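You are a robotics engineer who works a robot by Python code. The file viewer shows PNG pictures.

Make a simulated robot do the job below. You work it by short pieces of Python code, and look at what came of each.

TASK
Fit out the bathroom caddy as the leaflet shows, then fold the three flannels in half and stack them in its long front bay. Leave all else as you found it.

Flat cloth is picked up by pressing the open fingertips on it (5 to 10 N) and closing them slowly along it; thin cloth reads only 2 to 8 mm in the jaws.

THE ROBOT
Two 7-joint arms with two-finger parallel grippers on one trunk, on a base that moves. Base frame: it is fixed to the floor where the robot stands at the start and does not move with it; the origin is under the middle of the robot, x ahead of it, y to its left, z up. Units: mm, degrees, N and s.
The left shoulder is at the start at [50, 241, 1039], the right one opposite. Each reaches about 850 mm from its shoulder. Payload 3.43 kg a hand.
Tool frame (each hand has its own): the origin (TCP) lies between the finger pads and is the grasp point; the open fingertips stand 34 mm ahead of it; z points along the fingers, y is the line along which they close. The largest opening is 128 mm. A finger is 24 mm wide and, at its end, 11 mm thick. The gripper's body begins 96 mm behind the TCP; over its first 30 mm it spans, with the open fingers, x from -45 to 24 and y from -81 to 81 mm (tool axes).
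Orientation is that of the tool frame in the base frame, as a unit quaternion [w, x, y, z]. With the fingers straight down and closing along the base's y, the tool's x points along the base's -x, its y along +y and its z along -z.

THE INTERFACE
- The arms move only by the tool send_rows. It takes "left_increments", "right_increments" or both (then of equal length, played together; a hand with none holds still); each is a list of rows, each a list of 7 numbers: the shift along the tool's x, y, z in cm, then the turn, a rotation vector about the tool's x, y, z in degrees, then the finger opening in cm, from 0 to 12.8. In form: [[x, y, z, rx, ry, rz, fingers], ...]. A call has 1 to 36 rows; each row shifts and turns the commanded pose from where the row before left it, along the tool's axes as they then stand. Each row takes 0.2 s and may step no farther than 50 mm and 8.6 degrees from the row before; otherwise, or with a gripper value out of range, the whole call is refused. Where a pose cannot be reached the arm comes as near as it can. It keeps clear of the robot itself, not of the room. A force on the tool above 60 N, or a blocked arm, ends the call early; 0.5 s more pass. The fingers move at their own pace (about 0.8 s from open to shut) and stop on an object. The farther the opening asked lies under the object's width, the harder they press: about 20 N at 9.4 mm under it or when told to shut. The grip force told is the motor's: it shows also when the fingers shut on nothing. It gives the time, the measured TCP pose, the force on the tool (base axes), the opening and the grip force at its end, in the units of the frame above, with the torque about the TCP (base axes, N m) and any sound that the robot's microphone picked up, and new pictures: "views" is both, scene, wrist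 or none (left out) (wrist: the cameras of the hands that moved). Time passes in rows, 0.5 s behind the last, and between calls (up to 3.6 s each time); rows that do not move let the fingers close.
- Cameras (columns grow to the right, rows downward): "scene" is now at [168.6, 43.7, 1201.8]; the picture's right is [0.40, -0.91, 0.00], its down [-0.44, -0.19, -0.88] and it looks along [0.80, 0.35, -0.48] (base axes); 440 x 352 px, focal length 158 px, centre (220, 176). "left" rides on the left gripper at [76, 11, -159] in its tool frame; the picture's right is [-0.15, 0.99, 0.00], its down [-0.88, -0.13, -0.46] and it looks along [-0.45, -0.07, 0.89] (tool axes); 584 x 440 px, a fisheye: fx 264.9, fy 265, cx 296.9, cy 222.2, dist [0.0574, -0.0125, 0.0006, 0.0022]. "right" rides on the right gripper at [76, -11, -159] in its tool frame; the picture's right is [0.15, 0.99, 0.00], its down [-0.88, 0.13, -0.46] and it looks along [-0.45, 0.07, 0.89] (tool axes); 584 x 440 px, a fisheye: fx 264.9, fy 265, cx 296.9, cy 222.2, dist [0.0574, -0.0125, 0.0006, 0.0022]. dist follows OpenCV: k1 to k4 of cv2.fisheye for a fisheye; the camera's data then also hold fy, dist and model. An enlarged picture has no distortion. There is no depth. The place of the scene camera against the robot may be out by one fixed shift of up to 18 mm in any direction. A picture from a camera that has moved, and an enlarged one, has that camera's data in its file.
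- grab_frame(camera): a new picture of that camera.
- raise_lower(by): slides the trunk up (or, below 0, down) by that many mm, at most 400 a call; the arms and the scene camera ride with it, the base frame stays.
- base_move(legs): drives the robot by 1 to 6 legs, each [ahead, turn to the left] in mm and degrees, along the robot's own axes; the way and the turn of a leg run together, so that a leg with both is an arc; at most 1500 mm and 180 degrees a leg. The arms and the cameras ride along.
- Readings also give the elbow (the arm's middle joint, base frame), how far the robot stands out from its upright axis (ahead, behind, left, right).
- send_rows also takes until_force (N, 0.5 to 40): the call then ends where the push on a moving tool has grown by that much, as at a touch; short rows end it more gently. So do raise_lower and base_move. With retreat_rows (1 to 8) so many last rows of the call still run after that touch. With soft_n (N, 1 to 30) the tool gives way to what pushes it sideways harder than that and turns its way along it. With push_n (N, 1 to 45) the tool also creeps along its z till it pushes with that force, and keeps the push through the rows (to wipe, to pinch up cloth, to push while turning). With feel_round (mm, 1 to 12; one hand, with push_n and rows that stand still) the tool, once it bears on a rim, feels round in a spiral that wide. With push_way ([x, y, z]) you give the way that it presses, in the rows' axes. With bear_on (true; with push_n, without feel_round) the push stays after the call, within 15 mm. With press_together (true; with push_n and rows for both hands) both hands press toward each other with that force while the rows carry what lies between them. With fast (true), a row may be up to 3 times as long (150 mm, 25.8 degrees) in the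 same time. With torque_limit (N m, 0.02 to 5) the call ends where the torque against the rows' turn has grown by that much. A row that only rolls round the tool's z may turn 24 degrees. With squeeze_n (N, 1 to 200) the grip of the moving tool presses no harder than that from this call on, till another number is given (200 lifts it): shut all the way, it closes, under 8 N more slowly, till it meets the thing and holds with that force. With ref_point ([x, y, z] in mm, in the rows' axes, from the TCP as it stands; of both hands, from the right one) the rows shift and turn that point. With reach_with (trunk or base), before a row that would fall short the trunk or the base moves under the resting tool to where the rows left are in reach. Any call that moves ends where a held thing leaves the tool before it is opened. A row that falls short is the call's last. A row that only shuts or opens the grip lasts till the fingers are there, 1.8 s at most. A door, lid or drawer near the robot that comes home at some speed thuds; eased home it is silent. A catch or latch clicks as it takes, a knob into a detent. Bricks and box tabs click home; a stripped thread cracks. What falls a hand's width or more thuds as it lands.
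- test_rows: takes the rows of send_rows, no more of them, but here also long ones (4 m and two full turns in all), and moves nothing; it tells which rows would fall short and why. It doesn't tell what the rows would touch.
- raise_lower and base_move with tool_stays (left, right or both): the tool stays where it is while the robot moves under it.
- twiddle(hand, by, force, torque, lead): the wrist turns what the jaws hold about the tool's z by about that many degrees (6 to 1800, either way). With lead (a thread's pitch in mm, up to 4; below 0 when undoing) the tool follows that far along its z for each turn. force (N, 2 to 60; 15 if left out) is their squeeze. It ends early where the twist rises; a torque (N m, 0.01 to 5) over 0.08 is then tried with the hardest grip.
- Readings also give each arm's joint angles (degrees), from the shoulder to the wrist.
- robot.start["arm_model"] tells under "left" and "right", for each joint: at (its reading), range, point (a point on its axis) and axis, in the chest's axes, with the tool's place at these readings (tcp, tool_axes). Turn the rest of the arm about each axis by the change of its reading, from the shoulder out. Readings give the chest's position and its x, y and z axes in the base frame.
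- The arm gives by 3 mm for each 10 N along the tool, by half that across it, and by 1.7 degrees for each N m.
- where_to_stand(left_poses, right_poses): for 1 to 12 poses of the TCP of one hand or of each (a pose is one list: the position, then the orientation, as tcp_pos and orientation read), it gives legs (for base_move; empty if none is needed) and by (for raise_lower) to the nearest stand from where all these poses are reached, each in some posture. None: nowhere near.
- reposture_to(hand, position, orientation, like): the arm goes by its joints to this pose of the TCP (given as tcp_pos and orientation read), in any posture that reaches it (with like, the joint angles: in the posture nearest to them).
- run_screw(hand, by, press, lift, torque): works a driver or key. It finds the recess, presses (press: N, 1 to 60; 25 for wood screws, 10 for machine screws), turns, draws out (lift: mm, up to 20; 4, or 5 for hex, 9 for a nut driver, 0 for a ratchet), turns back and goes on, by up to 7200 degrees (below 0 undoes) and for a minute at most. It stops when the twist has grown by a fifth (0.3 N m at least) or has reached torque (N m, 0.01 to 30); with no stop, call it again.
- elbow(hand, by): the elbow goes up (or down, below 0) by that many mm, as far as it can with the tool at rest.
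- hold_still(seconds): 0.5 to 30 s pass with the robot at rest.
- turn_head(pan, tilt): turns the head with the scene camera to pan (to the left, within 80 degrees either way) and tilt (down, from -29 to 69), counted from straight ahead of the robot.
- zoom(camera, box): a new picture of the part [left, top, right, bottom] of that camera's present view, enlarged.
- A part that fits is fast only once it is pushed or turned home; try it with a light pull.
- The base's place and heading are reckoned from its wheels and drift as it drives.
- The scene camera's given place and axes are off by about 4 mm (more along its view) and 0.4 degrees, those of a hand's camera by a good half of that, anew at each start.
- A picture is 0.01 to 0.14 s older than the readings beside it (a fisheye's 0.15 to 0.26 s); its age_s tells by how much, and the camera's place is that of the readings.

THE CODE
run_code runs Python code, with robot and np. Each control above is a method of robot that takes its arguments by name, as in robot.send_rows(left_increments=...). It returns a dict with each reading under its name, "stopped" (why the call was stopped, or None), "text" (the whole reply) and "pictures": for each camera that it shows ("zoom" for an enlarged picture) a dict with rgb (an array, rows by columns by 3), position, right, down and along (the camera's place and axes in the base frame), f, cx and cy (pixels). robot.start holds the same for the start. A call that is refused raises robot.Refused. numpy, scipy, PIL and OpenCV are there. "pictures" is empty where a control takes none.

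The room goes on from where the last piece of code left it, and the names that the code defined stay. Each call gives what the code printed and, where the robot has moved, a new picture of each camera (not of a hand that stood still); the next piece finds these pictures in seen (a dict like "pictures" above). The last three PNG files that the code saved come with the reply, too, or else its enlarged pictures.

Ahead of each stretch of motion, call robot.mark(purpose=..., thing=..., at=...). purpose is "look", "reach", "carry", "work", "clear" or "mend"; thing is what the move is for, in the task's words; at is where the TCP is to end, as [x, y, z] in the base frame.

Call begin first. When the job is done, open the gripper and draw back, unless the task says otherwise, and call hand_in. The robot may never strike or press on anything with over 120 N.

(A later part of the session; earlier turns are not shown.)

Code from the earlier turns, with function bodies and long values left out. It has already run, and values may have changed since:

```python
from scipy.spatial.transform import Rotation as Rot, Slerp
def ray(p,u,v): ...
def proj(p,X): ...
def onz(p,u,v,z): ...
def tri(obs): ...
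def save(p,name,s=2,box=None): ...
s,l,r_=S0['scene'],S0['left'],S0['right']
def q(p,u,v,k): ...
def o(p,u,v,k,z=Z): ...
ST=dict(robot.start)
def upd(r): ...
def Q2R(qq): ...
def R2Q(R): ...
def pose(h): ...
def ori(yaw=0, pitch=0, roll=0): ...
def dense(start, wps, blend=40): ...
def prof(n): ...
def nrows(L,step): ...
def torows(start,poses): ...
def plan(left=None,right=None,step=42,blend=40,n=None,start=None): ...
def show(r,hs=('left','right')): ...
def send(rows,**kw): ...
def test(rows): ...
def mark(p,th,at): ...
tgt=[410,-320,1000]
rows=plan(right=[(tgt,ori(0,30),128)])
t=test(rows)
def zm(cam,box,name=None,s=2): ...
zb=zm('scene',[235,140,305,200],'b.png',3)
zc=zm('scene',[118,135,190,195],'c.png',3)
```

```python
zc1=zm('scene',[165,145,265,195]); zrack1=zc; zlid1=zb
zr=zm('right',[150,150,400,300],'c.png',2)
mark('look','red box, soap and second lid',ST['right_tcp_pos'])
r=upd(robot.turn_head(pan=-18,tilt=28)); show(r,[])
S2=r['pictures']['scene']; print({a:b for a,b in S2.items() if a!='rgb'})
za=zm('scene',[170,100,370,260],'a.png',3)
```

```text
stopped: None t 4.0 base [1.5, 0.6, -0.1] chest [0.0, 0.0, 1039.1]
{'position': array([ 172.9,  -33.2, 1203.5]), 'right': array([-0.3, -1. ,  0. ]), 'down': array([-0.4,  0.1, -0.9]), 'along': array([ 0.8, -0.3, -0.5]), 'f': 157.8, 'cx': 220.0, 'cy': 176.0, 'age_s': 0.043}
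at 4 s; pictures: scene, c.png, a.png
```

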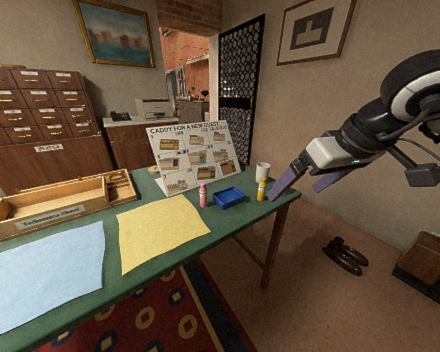

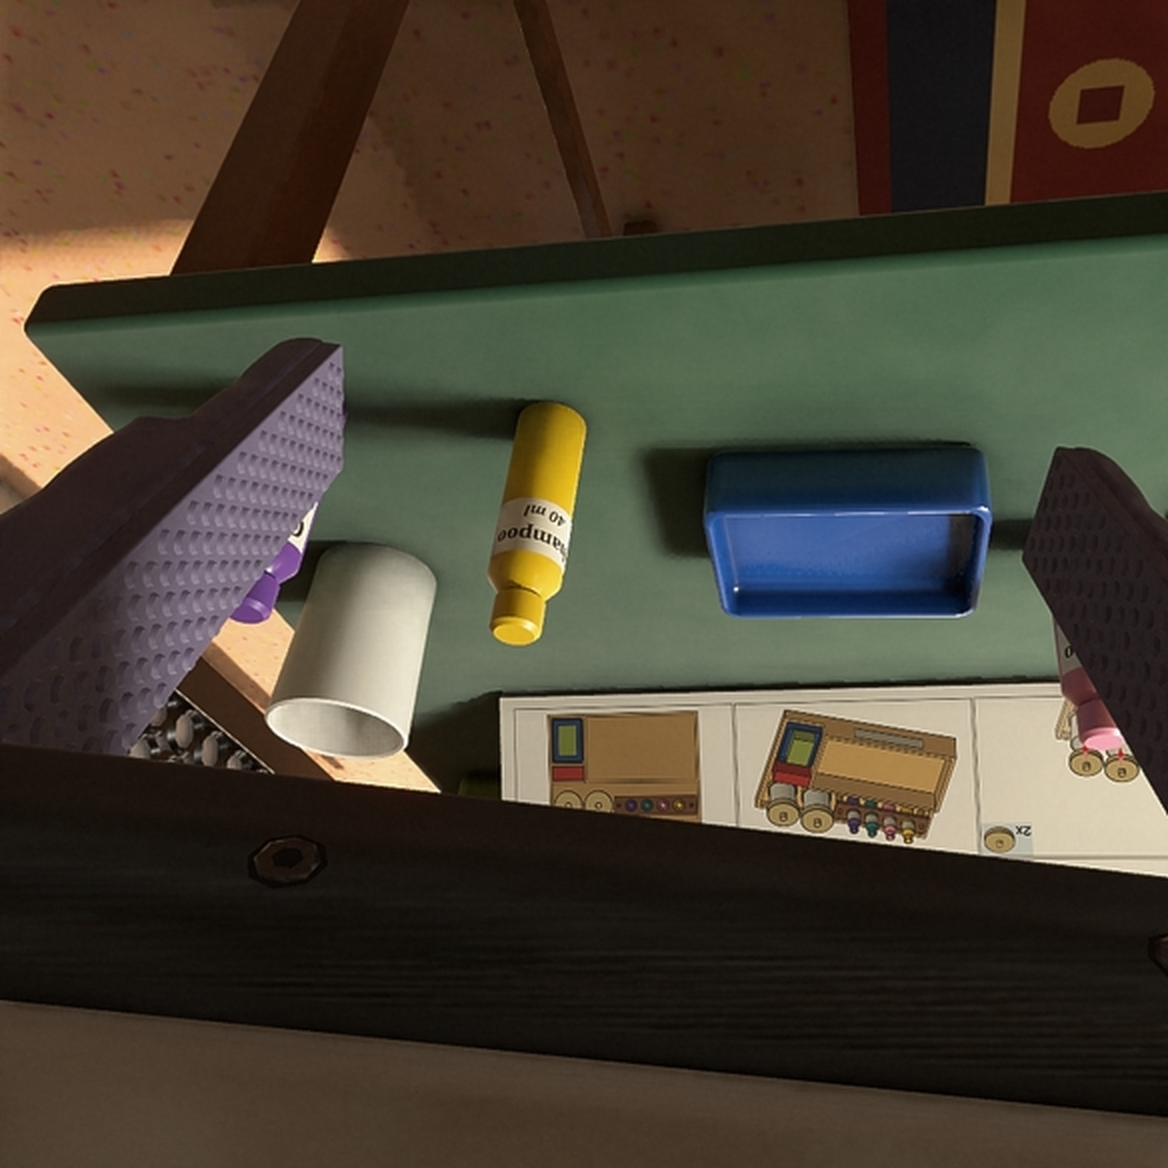

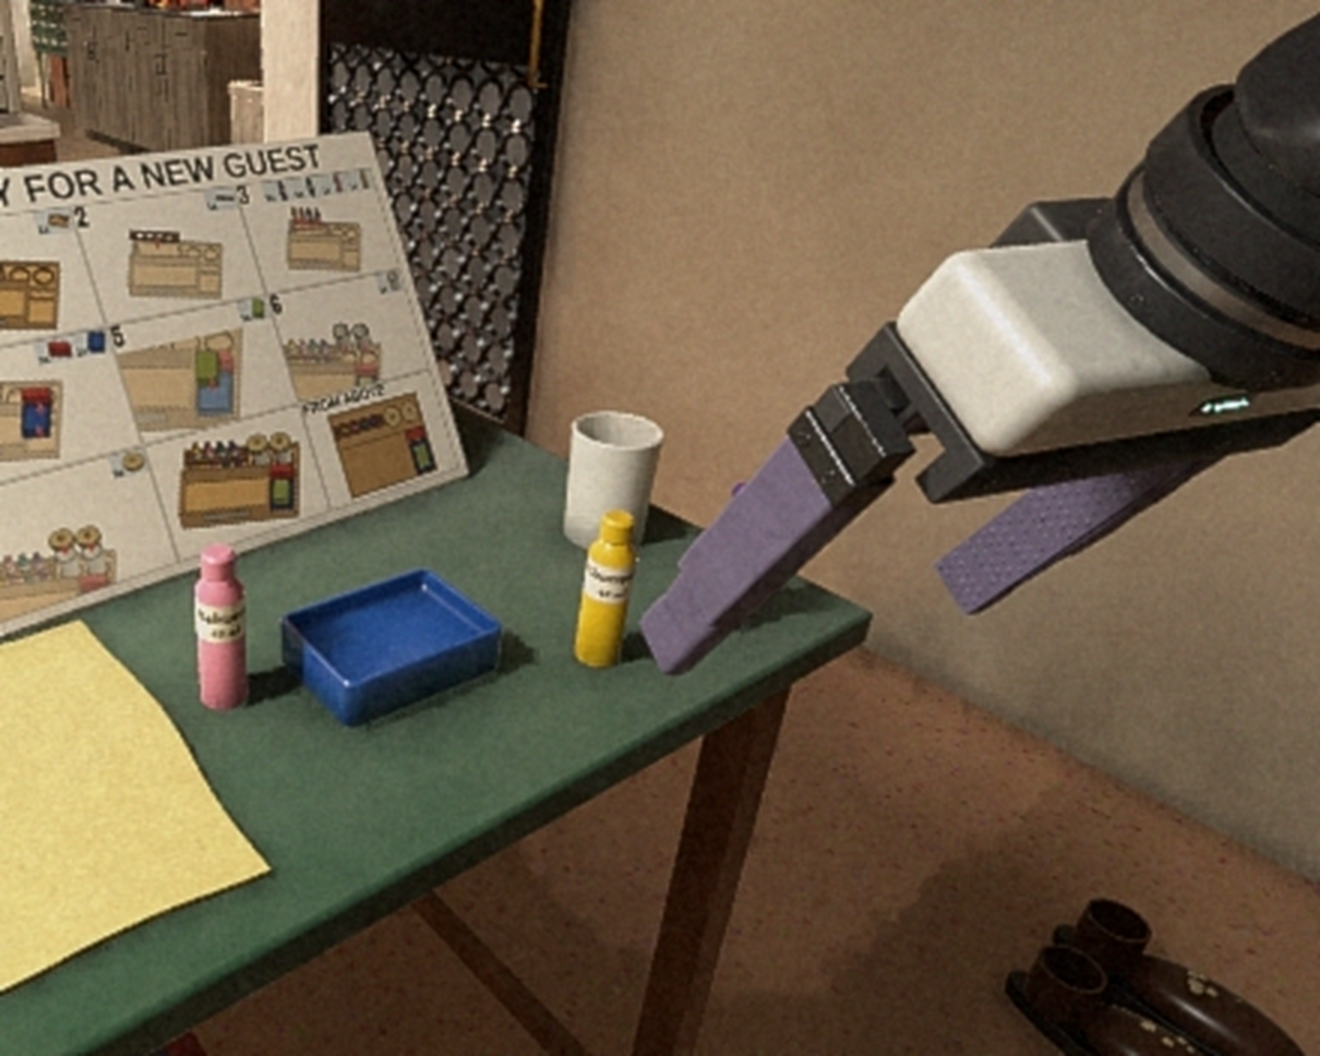

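```python
zR2=za; zRh=zr
n_=np.array([.959,.283,0]); n_/=np.linalg.norm(n_); t_=np.array([-n_[1],n_[0],0]); O_=np.array([423.5,67,0])
def uv(X): d=np.array(X)-O_; return np.array([d@n_,d@t_,X[2]])
def W(u,v,z): return O_+u*n_+v*t_+np.array([0,0,z])
print('knees',tri([q(r_,530,85,2),q(l,290,165,2)]),tri([q(r_,722,115,2),q(l,442,125,2)]))
print('legs',uv(o(r_,893,257,2,0)),uv(o(l,750,175,2,0)),uv(o(r_,360,325,2,0)),uv(o(S2,267,288,1,0)))
print('POSTA/ cabinets',uv(o(s,0,808,3,0)),uv(o(s,272,590,3,0)),uv(o(s,300,515,3,0)),uv(o(s,345,515,3,0)))
print('right wall',uv(o(S2,310,208,1,0)),uv(o(S2,400,255,1,0)),'shoes',uv(o(S2,325,255,1,0)),uv(o(S2,365,275,1,0)),'bench',uv(o(S2,392,280,1,0)))
print('rear cabinet',uv(o(S2,10,195,1,0)))
zl=zm('left',[10,0,290,130],'a.png',2)
save(S2,'b.png',3)
zz=zm('right',[235,235,285,285],'c.png',1.5)
```

```text
knees (array([ 152.5, -131.9,  379. ]), array([9.1, 9.1])) (array([158.4, 127.2, 392.8]), array([3.9, 3.9]))
legs [ 46.5 612.5   0. ] [ 43.3 611.7   0. ] [  46.9 -626.9    0. ] [  44.1 -634.9    0. ]
POSTA/ cabinets [ 243.5 1811.9    0. ] [1175.1 1915.9    0. ] [1832.3 2358.6    0. ] [1864.7 2108.7    0. ]
right wall [  339.4 -1721.4     0. ] [ -413.  -1749.7     0. ] shoes [  -59.2 -1231.9     0. ] [ -308.  -1306.5     0. ] bench [ -431.5 -1424.5     0. ]
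rear cabinet [2722.1 1295.6    0. ]
at 4 s; pictures: a.png, b.png, c.png
```

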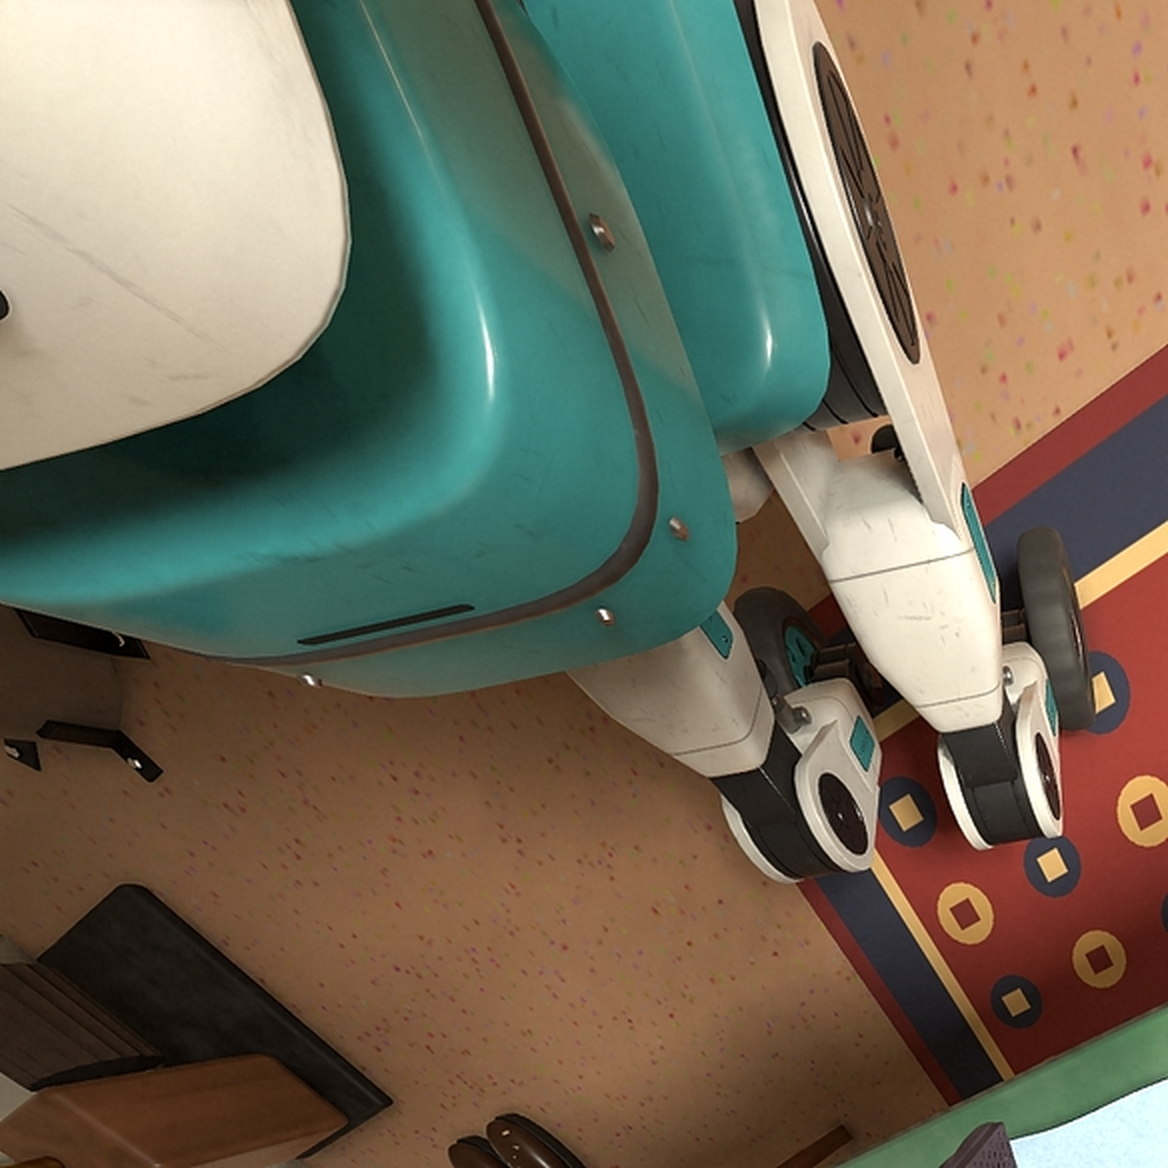

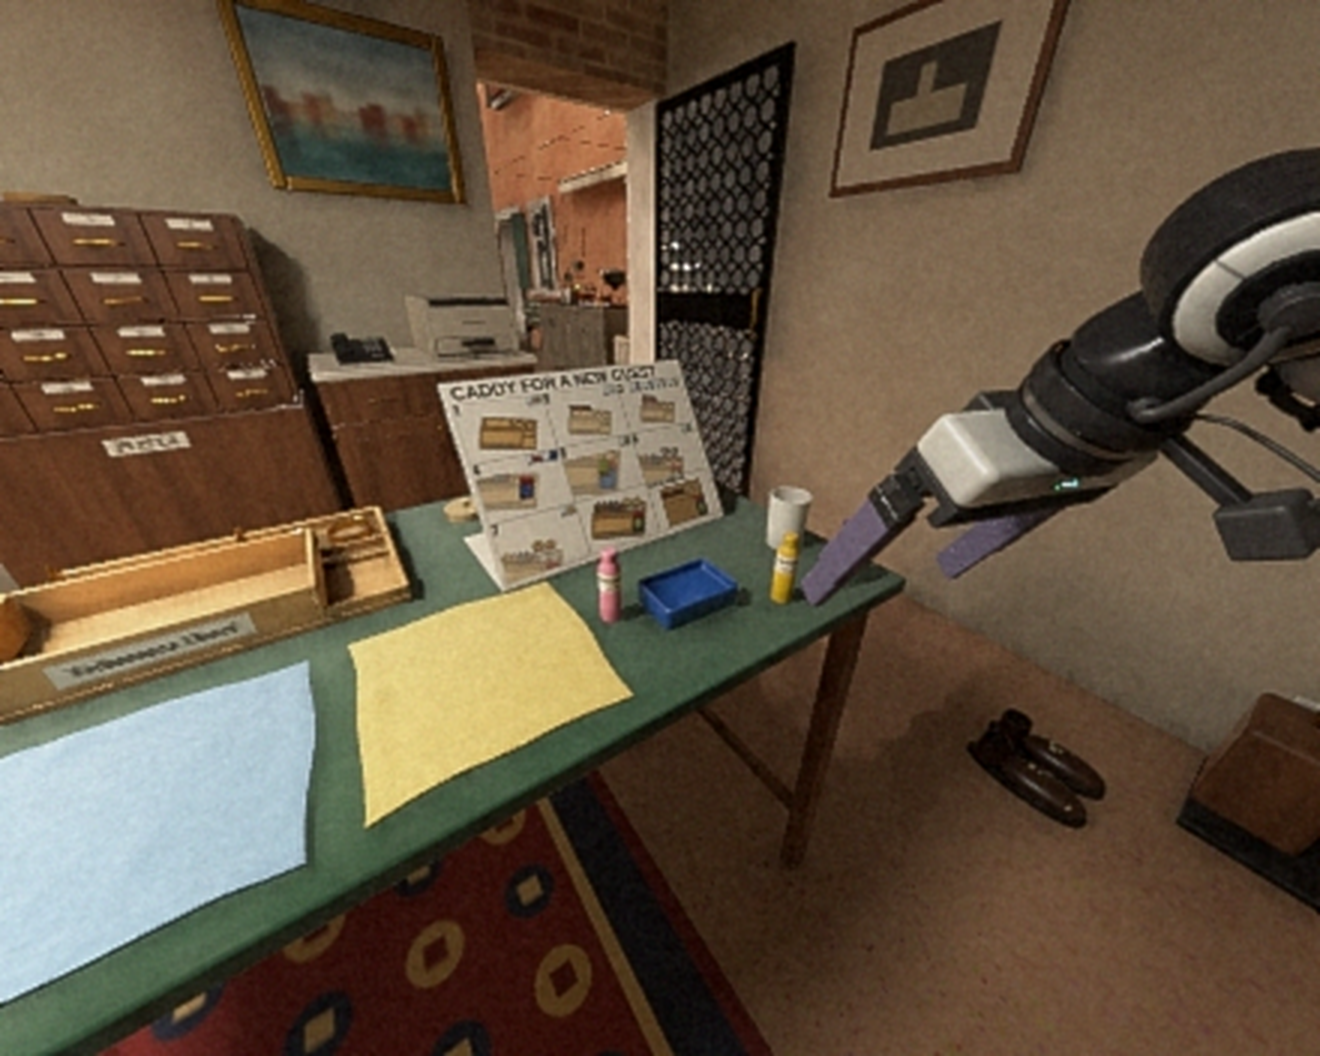

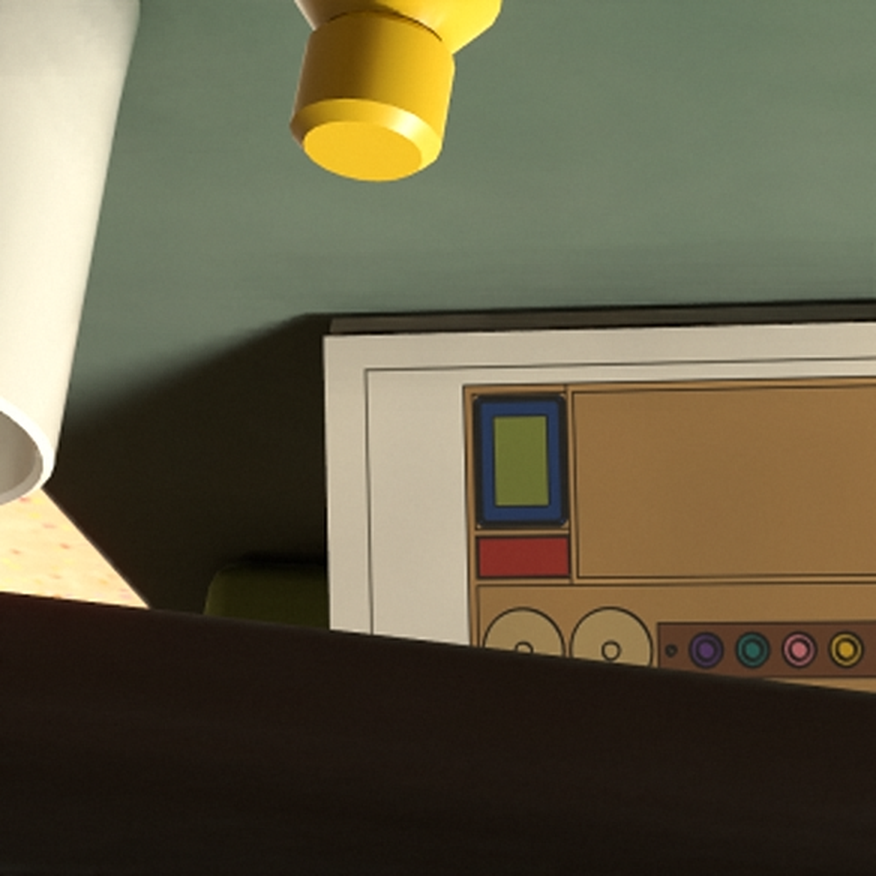

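```python
from scipy.optimize import least_squares
def px(p,u,v,k): return np.array([(u+.5)/k-.5,(v+.5)/k-.5])
def sym(a,b):
    f=lambda x: np.r_[proj(zl,[x[0],x[1],x[2]])-px(zl,*a,2),proj(zl,[x[0],-x[1],x[2]])-px(zl,*b,2)]
    s_=least_squares(f,[120,50,900]); return s_.x,s_.fun
print(sym((604,615),(311,680))); print(sym((472,607),(300,640)))
for x in (120,140,160,180):
    out=[]
    for (u,v) in [(450,695),(600,665),(700,620),(735,560),(340,300),(200,420)]:
        oo,d=ray(zl,*px(zl,u,v,2)); out.append(oo+d*(x-oo[0])/d[0])
    print(x,out)
print('soap',uv(o(zz,215,570,1.5)),uv(o(zz,325,562,1.5)),'leaf BR',uv(o(zz,332,318,1.5)))
print('lid',uv(o(zlid1,800,525,3)), 'foot',uv(o(zlid1,752,655,3)),uv(o(zlid1,918,1040,3)))
print({k:v for k,v in zz.items() if k!='rgb'})
```

```text
(array([134.4,  77. , 836.8]), array([ 0.1,  0.4, -0.1, -0.4]))
(array([134.3,  41.4, 862.4]), array([-0.3, -1.2,  0.3,  1.2]))
120 [array([120. , -86.5, 763.7]), array([120. ,   8.3, 762.1]), array([120. ,  89.4, 784.4]), array([120. , 139.9, 824. ]), array([120. , 128.4, 951.8]), array([120. ,  52.6, 933.1])]
140 [array([140. , -38.1, 813.2]), array([140. ,  45.6, 811.8]), array([140. , 117.1, 831.5]), array([140. , 161.7, 866.4]), array([140. , 151.6, 979.2]), array([140. ,  84.6, 962.7])]
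160 [array([160. ,  10.3, 862.7]), array([160. ,  82.8, 861.5]), array([160. , 144.8, 878.6]), array([160. , 183.5, 908.8]), array([ 160. ,  174.7, 1006.6]), array([160. , 116.7, 992.3])]
180 [array([180. ,  58.7, 912.2]), array([180. , 120.1, 911.2]), array([180. , 172.6, 925.6]), array([180. , 205.3, 951.2]), array([ 180. ,  197.9, 1034. ]), array([ 180. ,  148.7, 1021.9])]
soap [ 442.7 -644.1  800. ] [ 437.7 -614.4  800. ] leaf BR [ 311.2 -572.5  800. ]
lid [ 595.8 -174.5  800. ] foot [ 503.9 -143.8  800. ] [ 314.3 -149.9  800. ]
{'position': array([ 265.1, -331.5, 1099.9]), 'right': array([-0.1,  1. , -0.1]), 'down': array([0.5, 0.1, 0.8]), 'along': array([ 0.8,  0.1, -0.5]), 'f': 2178.6, 'cx': 603.1, 'cy': -27.1, 'age_s': 0.175}
at 4 s; pictures: none, as the robot has not moved
```

```python
for nm,(u,v) in dict(hip=(872,212),kneeL=(1047,778),kneeR=(843,812),wheelL=(1075,630),thighedge=(975,500)).items():
    oo,d=ray(zl,*px(zl,u,v,2)); print(nm,[oo+d*(y-oo[1])/d[1] for y in ((160,175,190,210,230) if nm!='kneeR' else (-110,-90,-70))])
AM=robot.start['arm_model']
def fk(h,J,allp=False):
    m=AM[h]; R=np.eye(3); p=np.zeros(3); pts=[];axs=[]
    for i in range(7):
        a=np.array(m['axis'][i]); a=a/np.linalg.norm(a); c=np.array(m['point'][i])
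        pts.append(R@c+p); axs.append(R@a)
        Ri=Rot.from_rotvec(a*np.radians(J[i]-m['at'][i])).as_matrix()
        p=p+R@(c-Ri@c); R=R@Ri
    T=R@np.array(m['tcp'])+p; Rt=R@np.array(m['tool_axes']).T
    return (T,Rt,pts,axs) if allp else (T,Rt)
T,Rt=fk('right',ST['right_joint angles']); print(T+ST['chest position'],ST['right_tcp_pos'],R2Q(Rot.from_matrix(Rt)))
def ik(h,P,R,J0,it=150,margin=4):
    lo,hi=np.array(AM[h]['range']).T; J=np.clip(np.array(J0,float),lo+margin,hi-margin); Rm=R.as_matrix()
    for _ in range(it):
        T,Rt,pts,axs=fk(h,J,True)
        e=np.r_[P-T,Rot.from_matrix(Rm@Rt.T).as_rotvec()*200]
        if np.linalg.norm(e)<.3: break
        Jc=np.array([np.r_[np.cross(axs[i],T-pts[i]),axs[i]*200] for i in range(7)]).T
        free=np.ones(7,bool)
        for k in range(3):
            Jf=Jc*free; dq=np.degrees(Jf.T@np.linalg.solve(Jf@Jf.T+100*np.eye(6),e))
            bad=((J<=lo+margin)&(dq<0))|((J>=hi-margin)&(dq>0))
            if not bad.any(): break
            free&=~bad
        dq*=min(1,15/max(abs(dq).max(),1e-9)); J=np.clip(J+dq,lo+margin,hi-margin)
    return J,np.linalg.norm(e)
# rack and caddy from the pictures so far
zrack0=None
print('rack near end',tri([q(zrack1,467,789,3),(r_,)+tuple(proj(r_,W(345,505,825)))]))
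zq=zm('scene',[0,155,145,245],'a.png',3); zcad2=zq
```

```text
hip [array([-206.3,  160. ,  473.8]), array([-161.2,  175. ,  538.3]), array([-116.2,  190. ,  602.8]), array([-56.2, 210. , 688.8]), array([  3.9, 230. , 774.8])]
kneeL [array([111.2, 160. , 238.4]), array([127.4, 175. , 324.2]), array([143.7, 190. , 410.1]), array([165.3, 210. , 524.5]), array([187., 230., 639.])]
kneeR [array([ 118.7, -110. ,  298.6]), array([126.6, -90. , 339.3]), array([134.5, -70. , 380. ])]
wheelL [array([-301.5,  160. , -546.2]), array([-247.8,  175. , -389.2]), array([-194.1,  190. , -232.2]), array([-122.6,  210. ,  -22.9]), array([-51.1, 230. , 186.5])]
thighedge [array([-124.2,  160. ,  317.1]), array([-86.6, 175. , 395.8]), array([-49. , 190. , 474.5]), array([  1.1, 210. , 579.5]), array([ 51.2, 230. , 684.4])]
[ 409.8 -320.1 1000. ] [409.9, -320.2, 1000.0] [0.2574923578122526, 0.0008726464722167929, 0.9662798783872205, 0.0003475347463155133]
rack near end (array([597.7, 618.6, 840.2]), array([0.9, 0.9]))
at 4 s; pictures: a.png
```

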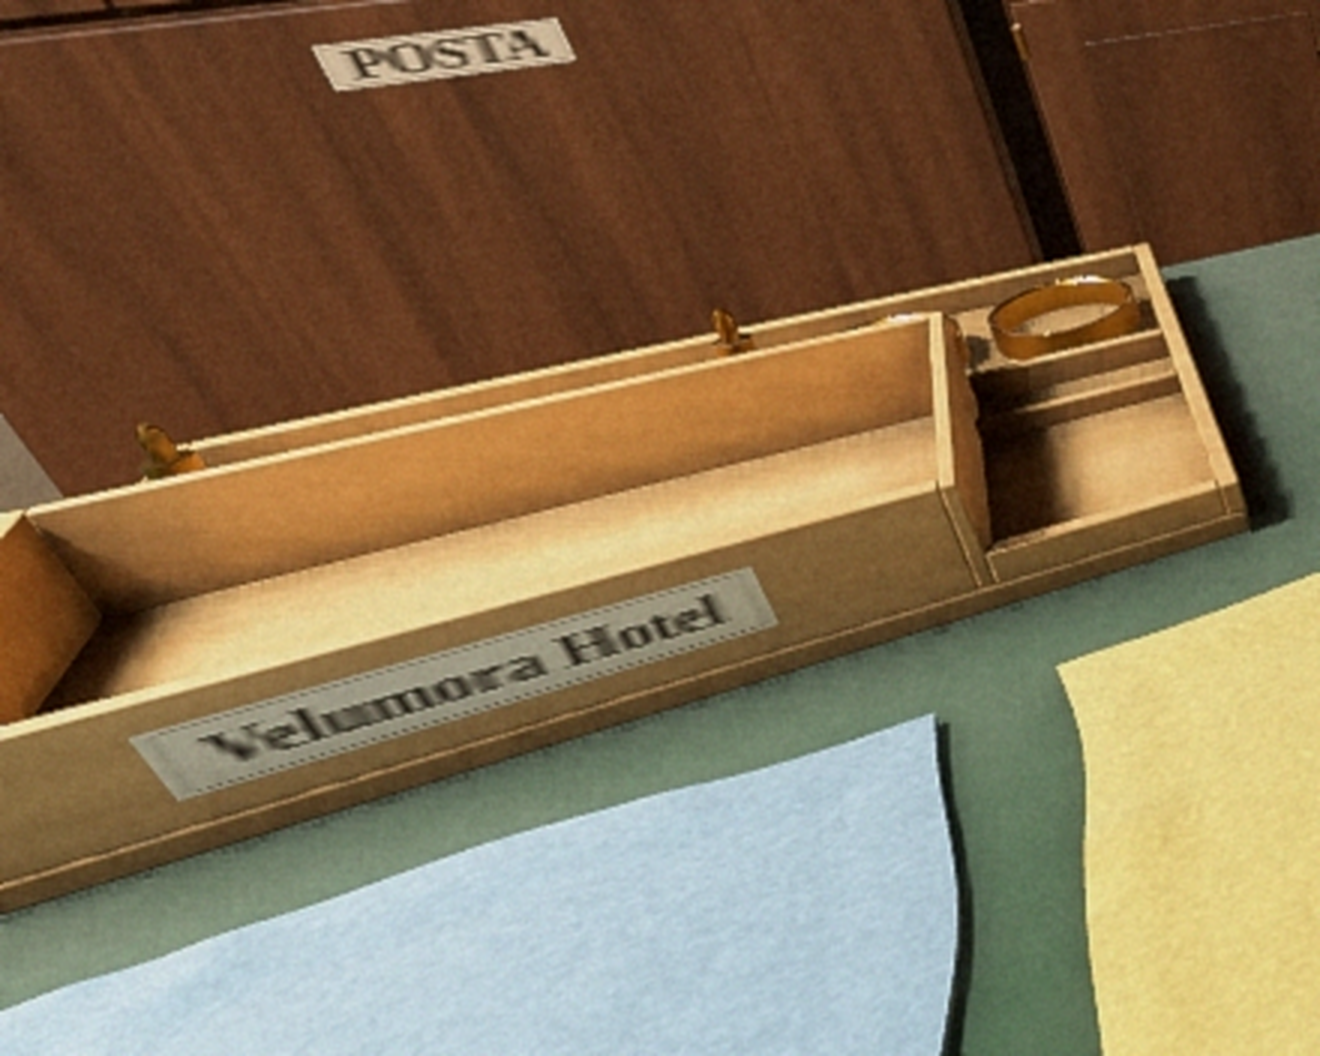

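```python
H0=np.degrees(np.arctan2(n_[1],n_[0]))
def basepose():
    x,y,h=ST['robot x, y, heading']; a=uv([x,y,0]); return np.array([a[0],a[1],h-H0])
def sim(legs,p=None):
    u,v,h=basepose() if p is None else p; out=[]
    for d,a in legs:
        for k in range(50):
            h+=a/100; u+=d/50*np.cos(np.radians(h)); v+=d/50*np.sin(np.radians(h)); h+=a/100
            out.append((u,v,h))
    return np.array(out)
def clear(tr):
    du=np.maximum(np.maximum(0-tr[:,0],tr[:,0]-695),0); dv=np.maximum(abs(tr[:,1])-660,0); return np.hypot(du,dv).min()
def tcp_after(h,tr):
    b=basepose(); p=uv(ST[h+'_tcp_pos']); a=np.radians(tr[-1,2]-b[2]); d=p[:2]-b[:2]
    return W(tr[-1,0]+d[0]*np.cos(a)-d[1]*np.sin(a),tr[-1,1]+d[0]*np.sin(a)+d[1]*np.cos(a),p[2])
legs=[[0,99.5],[650,0],[536,-83],[255,0],[157,-90]]
tr=sim(legs); print(basepose(),tr[49::50],clear(tr))
mark('reach','rack',tcp_after('left',tr))
r=upd(robot.turn_head(pan=5,tilt=36))
r=upd(robot.base_move(legs=legs)); show(r); print(basepose())
```

```text
[-423.5   55.8  -16.5] [[-423.5   55.8   83. ]
 [-343.9  700.9   83. ]
 [  23.6 1025.5   -0. ]
 [ 278.6 1025.3   -0. ]
 [ 378.5  925.3  -90. ]] 265.30415286647894
stopped: None t 22.1 base [551.6, 1038.9, -73.5] chest [548.0, 1035.6, 1039.1]
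left tcp [953.4, 773.9, 1026.2] q [0.0, 0.598, 0.801, 0.0] F [0.9, -0.9, -1.7] Tq [0.29, 0.14, 0.11] w 128.0 0.0 J [-11.1, 131.3, 31.2, 107.3, -46.9, 90.8, -146.7] el [1026.0, 1065.0, 1244.0]
right tcp [356.9, 551.8, 999.7] q [0.207, 0.579, 0.774, -0.154] F [0.0, 0.2, -1.4] Tq [-0.38, -0.17, -0.17] w 128.0 0.0 J [111.6, 77.1, -76.1, 128.0, -87.9, 95.7, -129.2] el [68.0, 758.0, 1076.0]
  * cut short leg 3
[397.9 895.9 -89.9]
at 22 s; pictures: scene, right, left
```

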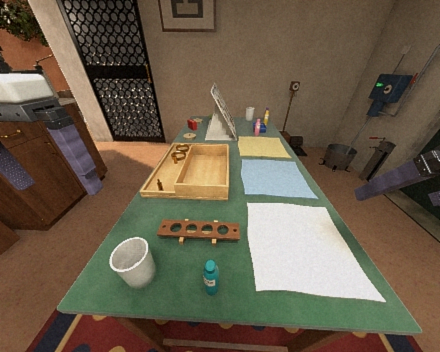

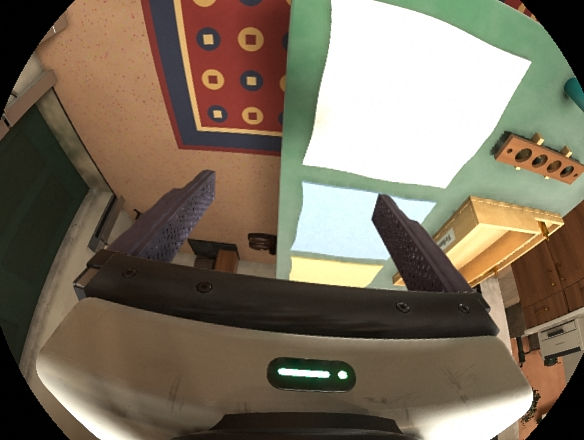

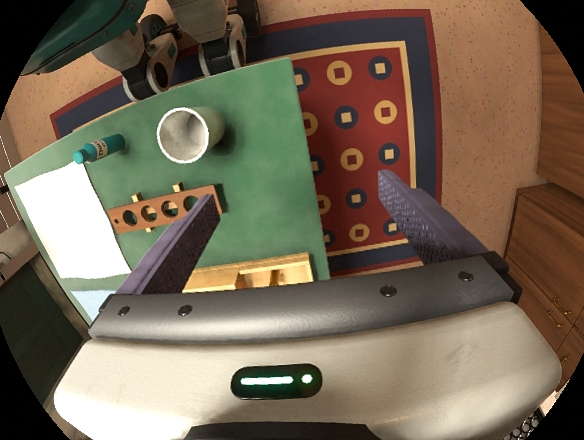

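```python
print(r['text'])
A0=dict(seen)
zA_far=zm('scene',[170,90,280,160],'a.png',3)
zA_cad=zm('scene',[135,135,240,210],'b.png',3)
zA_rack=zm('scene',[150,200,250,260],'c.png',3)
```

```text
clock: 22.1
left_tcp_pos: [953.4, 773.9, 1026.2]
left_orientation: [0.0, 0.598, 0.801, 0.0]
left_force: [0.9, -0.9, -1.7]
left_ft_torque: [0.29, 0.14, 0.11]
left_grip_width: 128.0
left_finger_force: 0.0
left_joint angles: [-11.1, 131.3, 31.2, 107.3, -46.9, 90.8, -146.7]
left_elbow: [1026.0, 1065.0, 1244.0]
right_tcp_pos: [356.9, 551.8, 999.7]
right_orientation: [0.207, 0.579, 0.774, -0.154]
right_force: [0.0, 0.2, -1.4]
right_ft_torque: [-0.38, -0.17, -0.17]
right_grip_width: 128.0
right_finger_force: 0.0
right_joint angles: [111.6, 77.1, -76.1, 128.0, -87.9, 95.7, -129.2]
right_elbow: [68.0, 758.0, 1076.0]
trunk travel left (down, up): [-210.0, 191.0]
robot x, y, heading: [551.6, 1038.9, -73.5]
stands out: [440.0, 280.0, 540.0, 600.0]
chest position: [548.0, 1035.6, 1039.1]
chest axes: [[0.2839, -0.9589, 0.0001], [0.9589, 0.2839, -0.0001], [0.0001, 0.0002, 1.0]]
head pan, tilt: [4.9, 36.0]
cut short: leg 3
at 22 s; pictures: a.png, b.png, c.png
```

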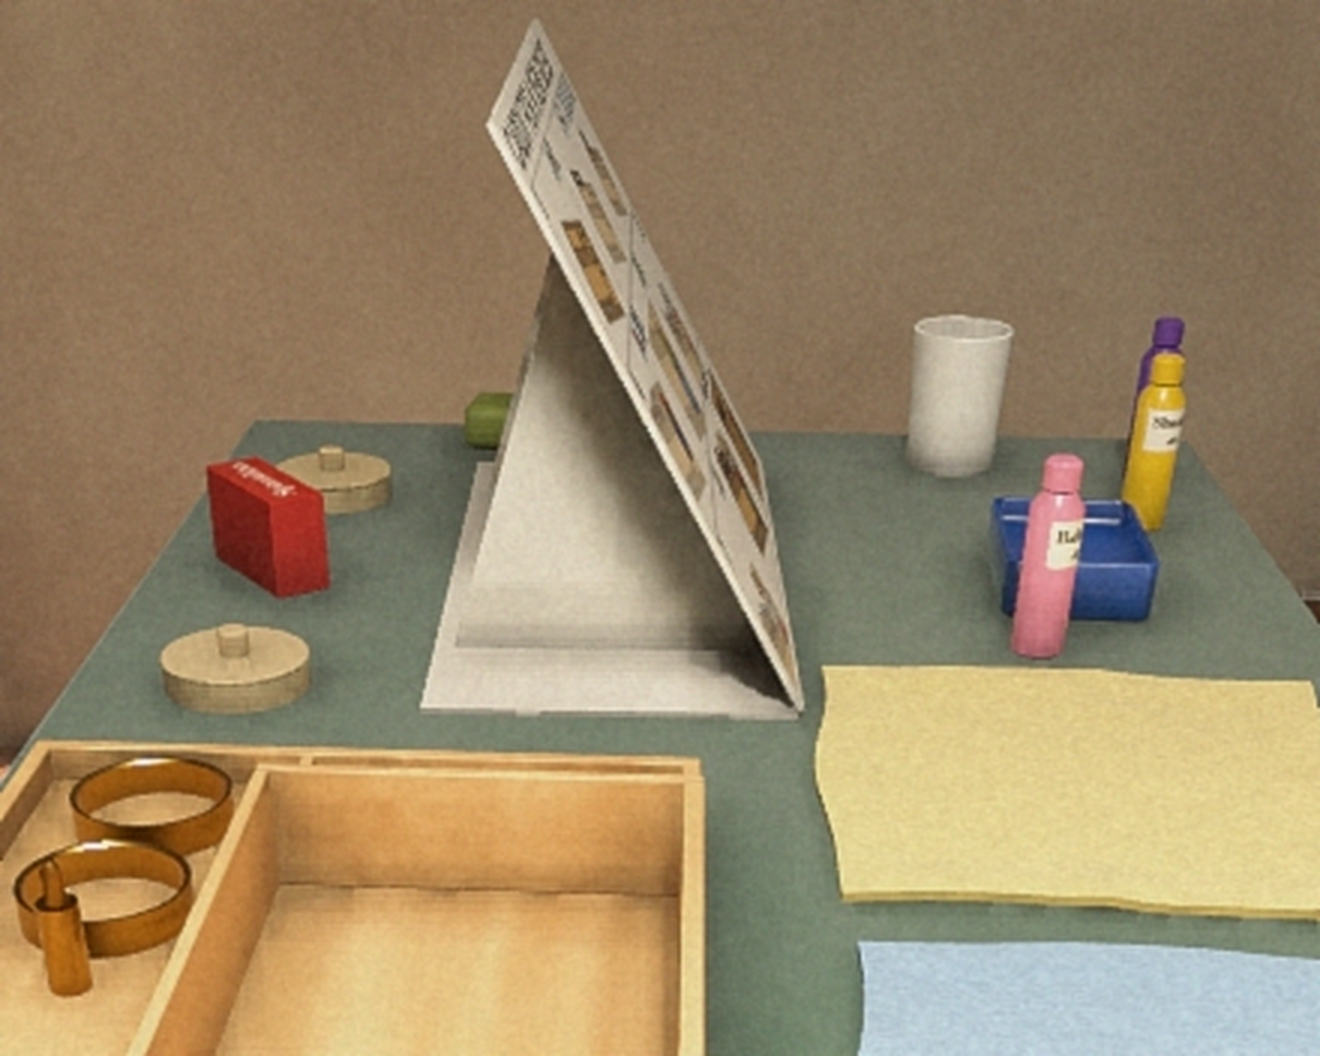

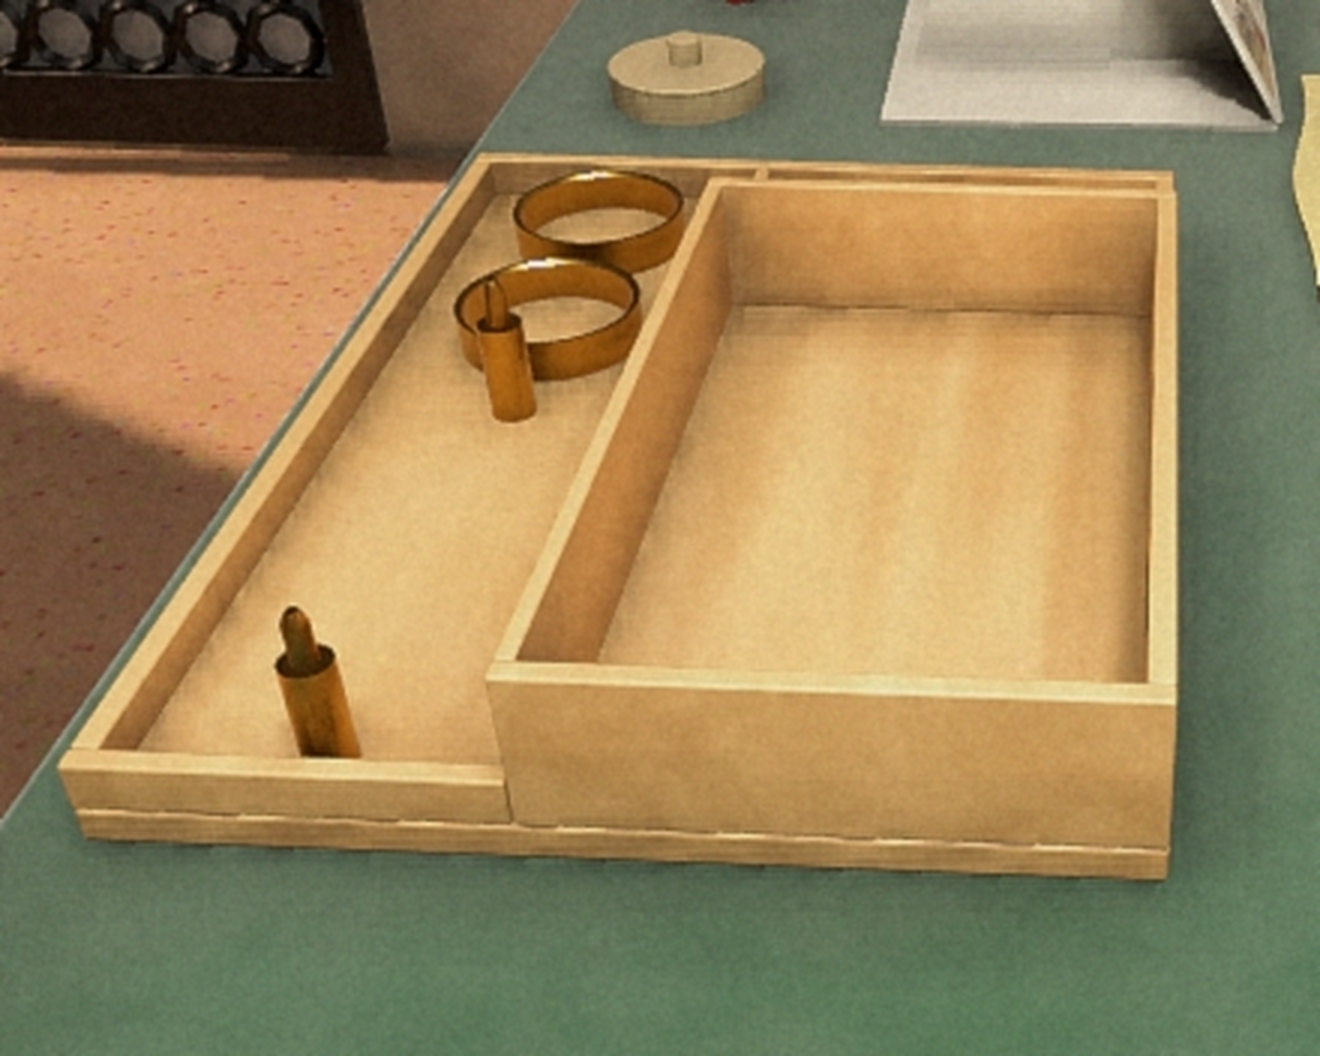

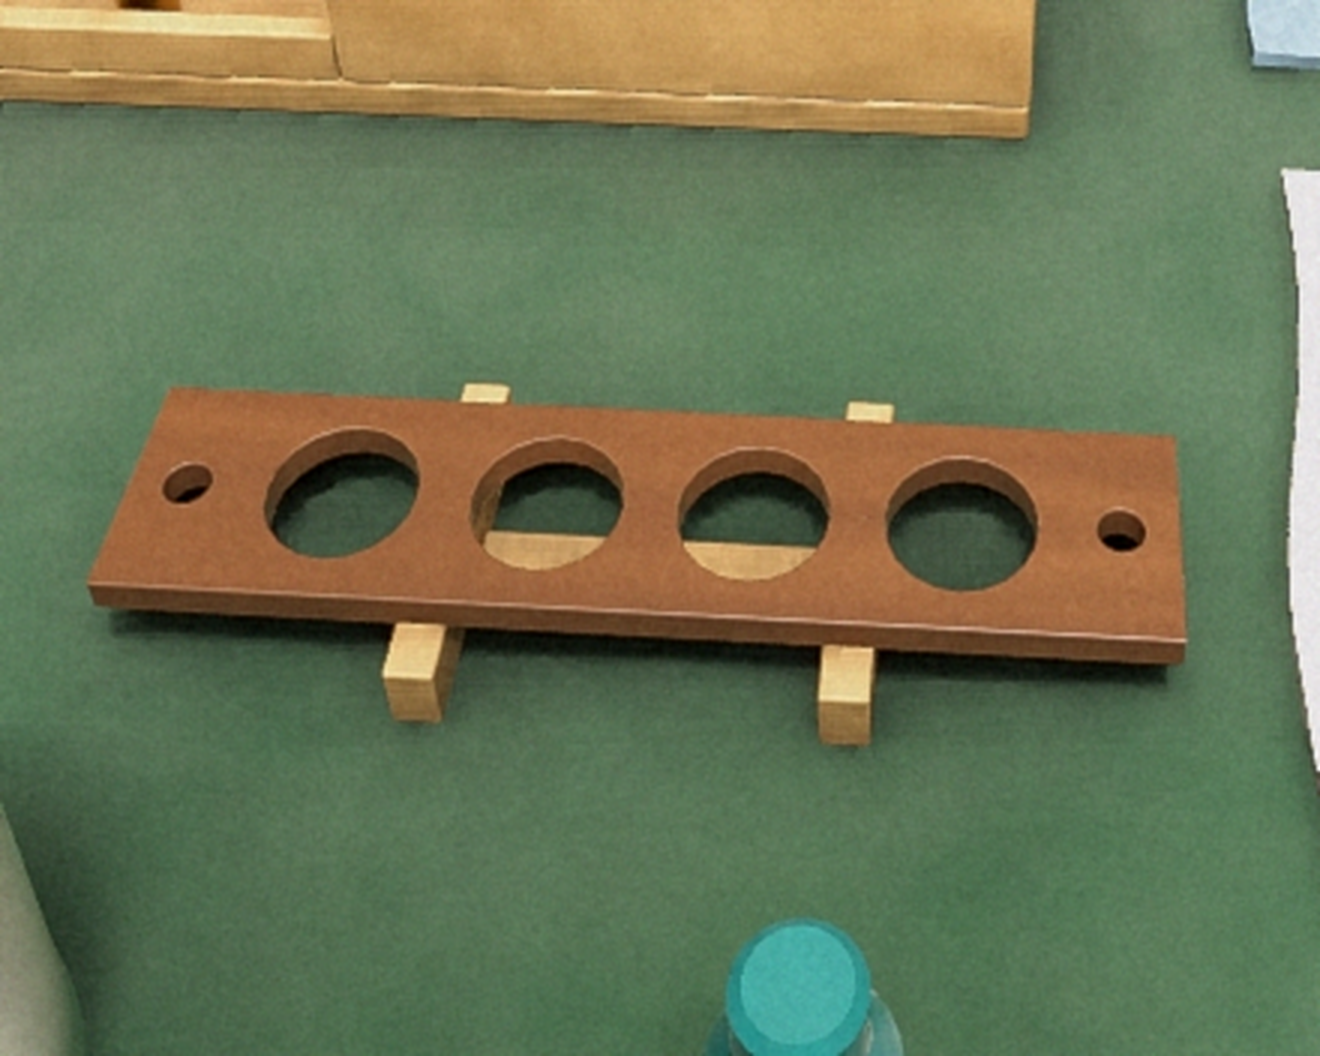

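```python
zAl=zm('left',[100,155,235,260],'a.png',2)
zAr=zm('right',[484,115,584,215],'b.png',2)
zAr2=zm('right',[455,180,575,290],'c.png',2)
```

```text
at 22 s; pictures: a.png, b.png, c.png
```

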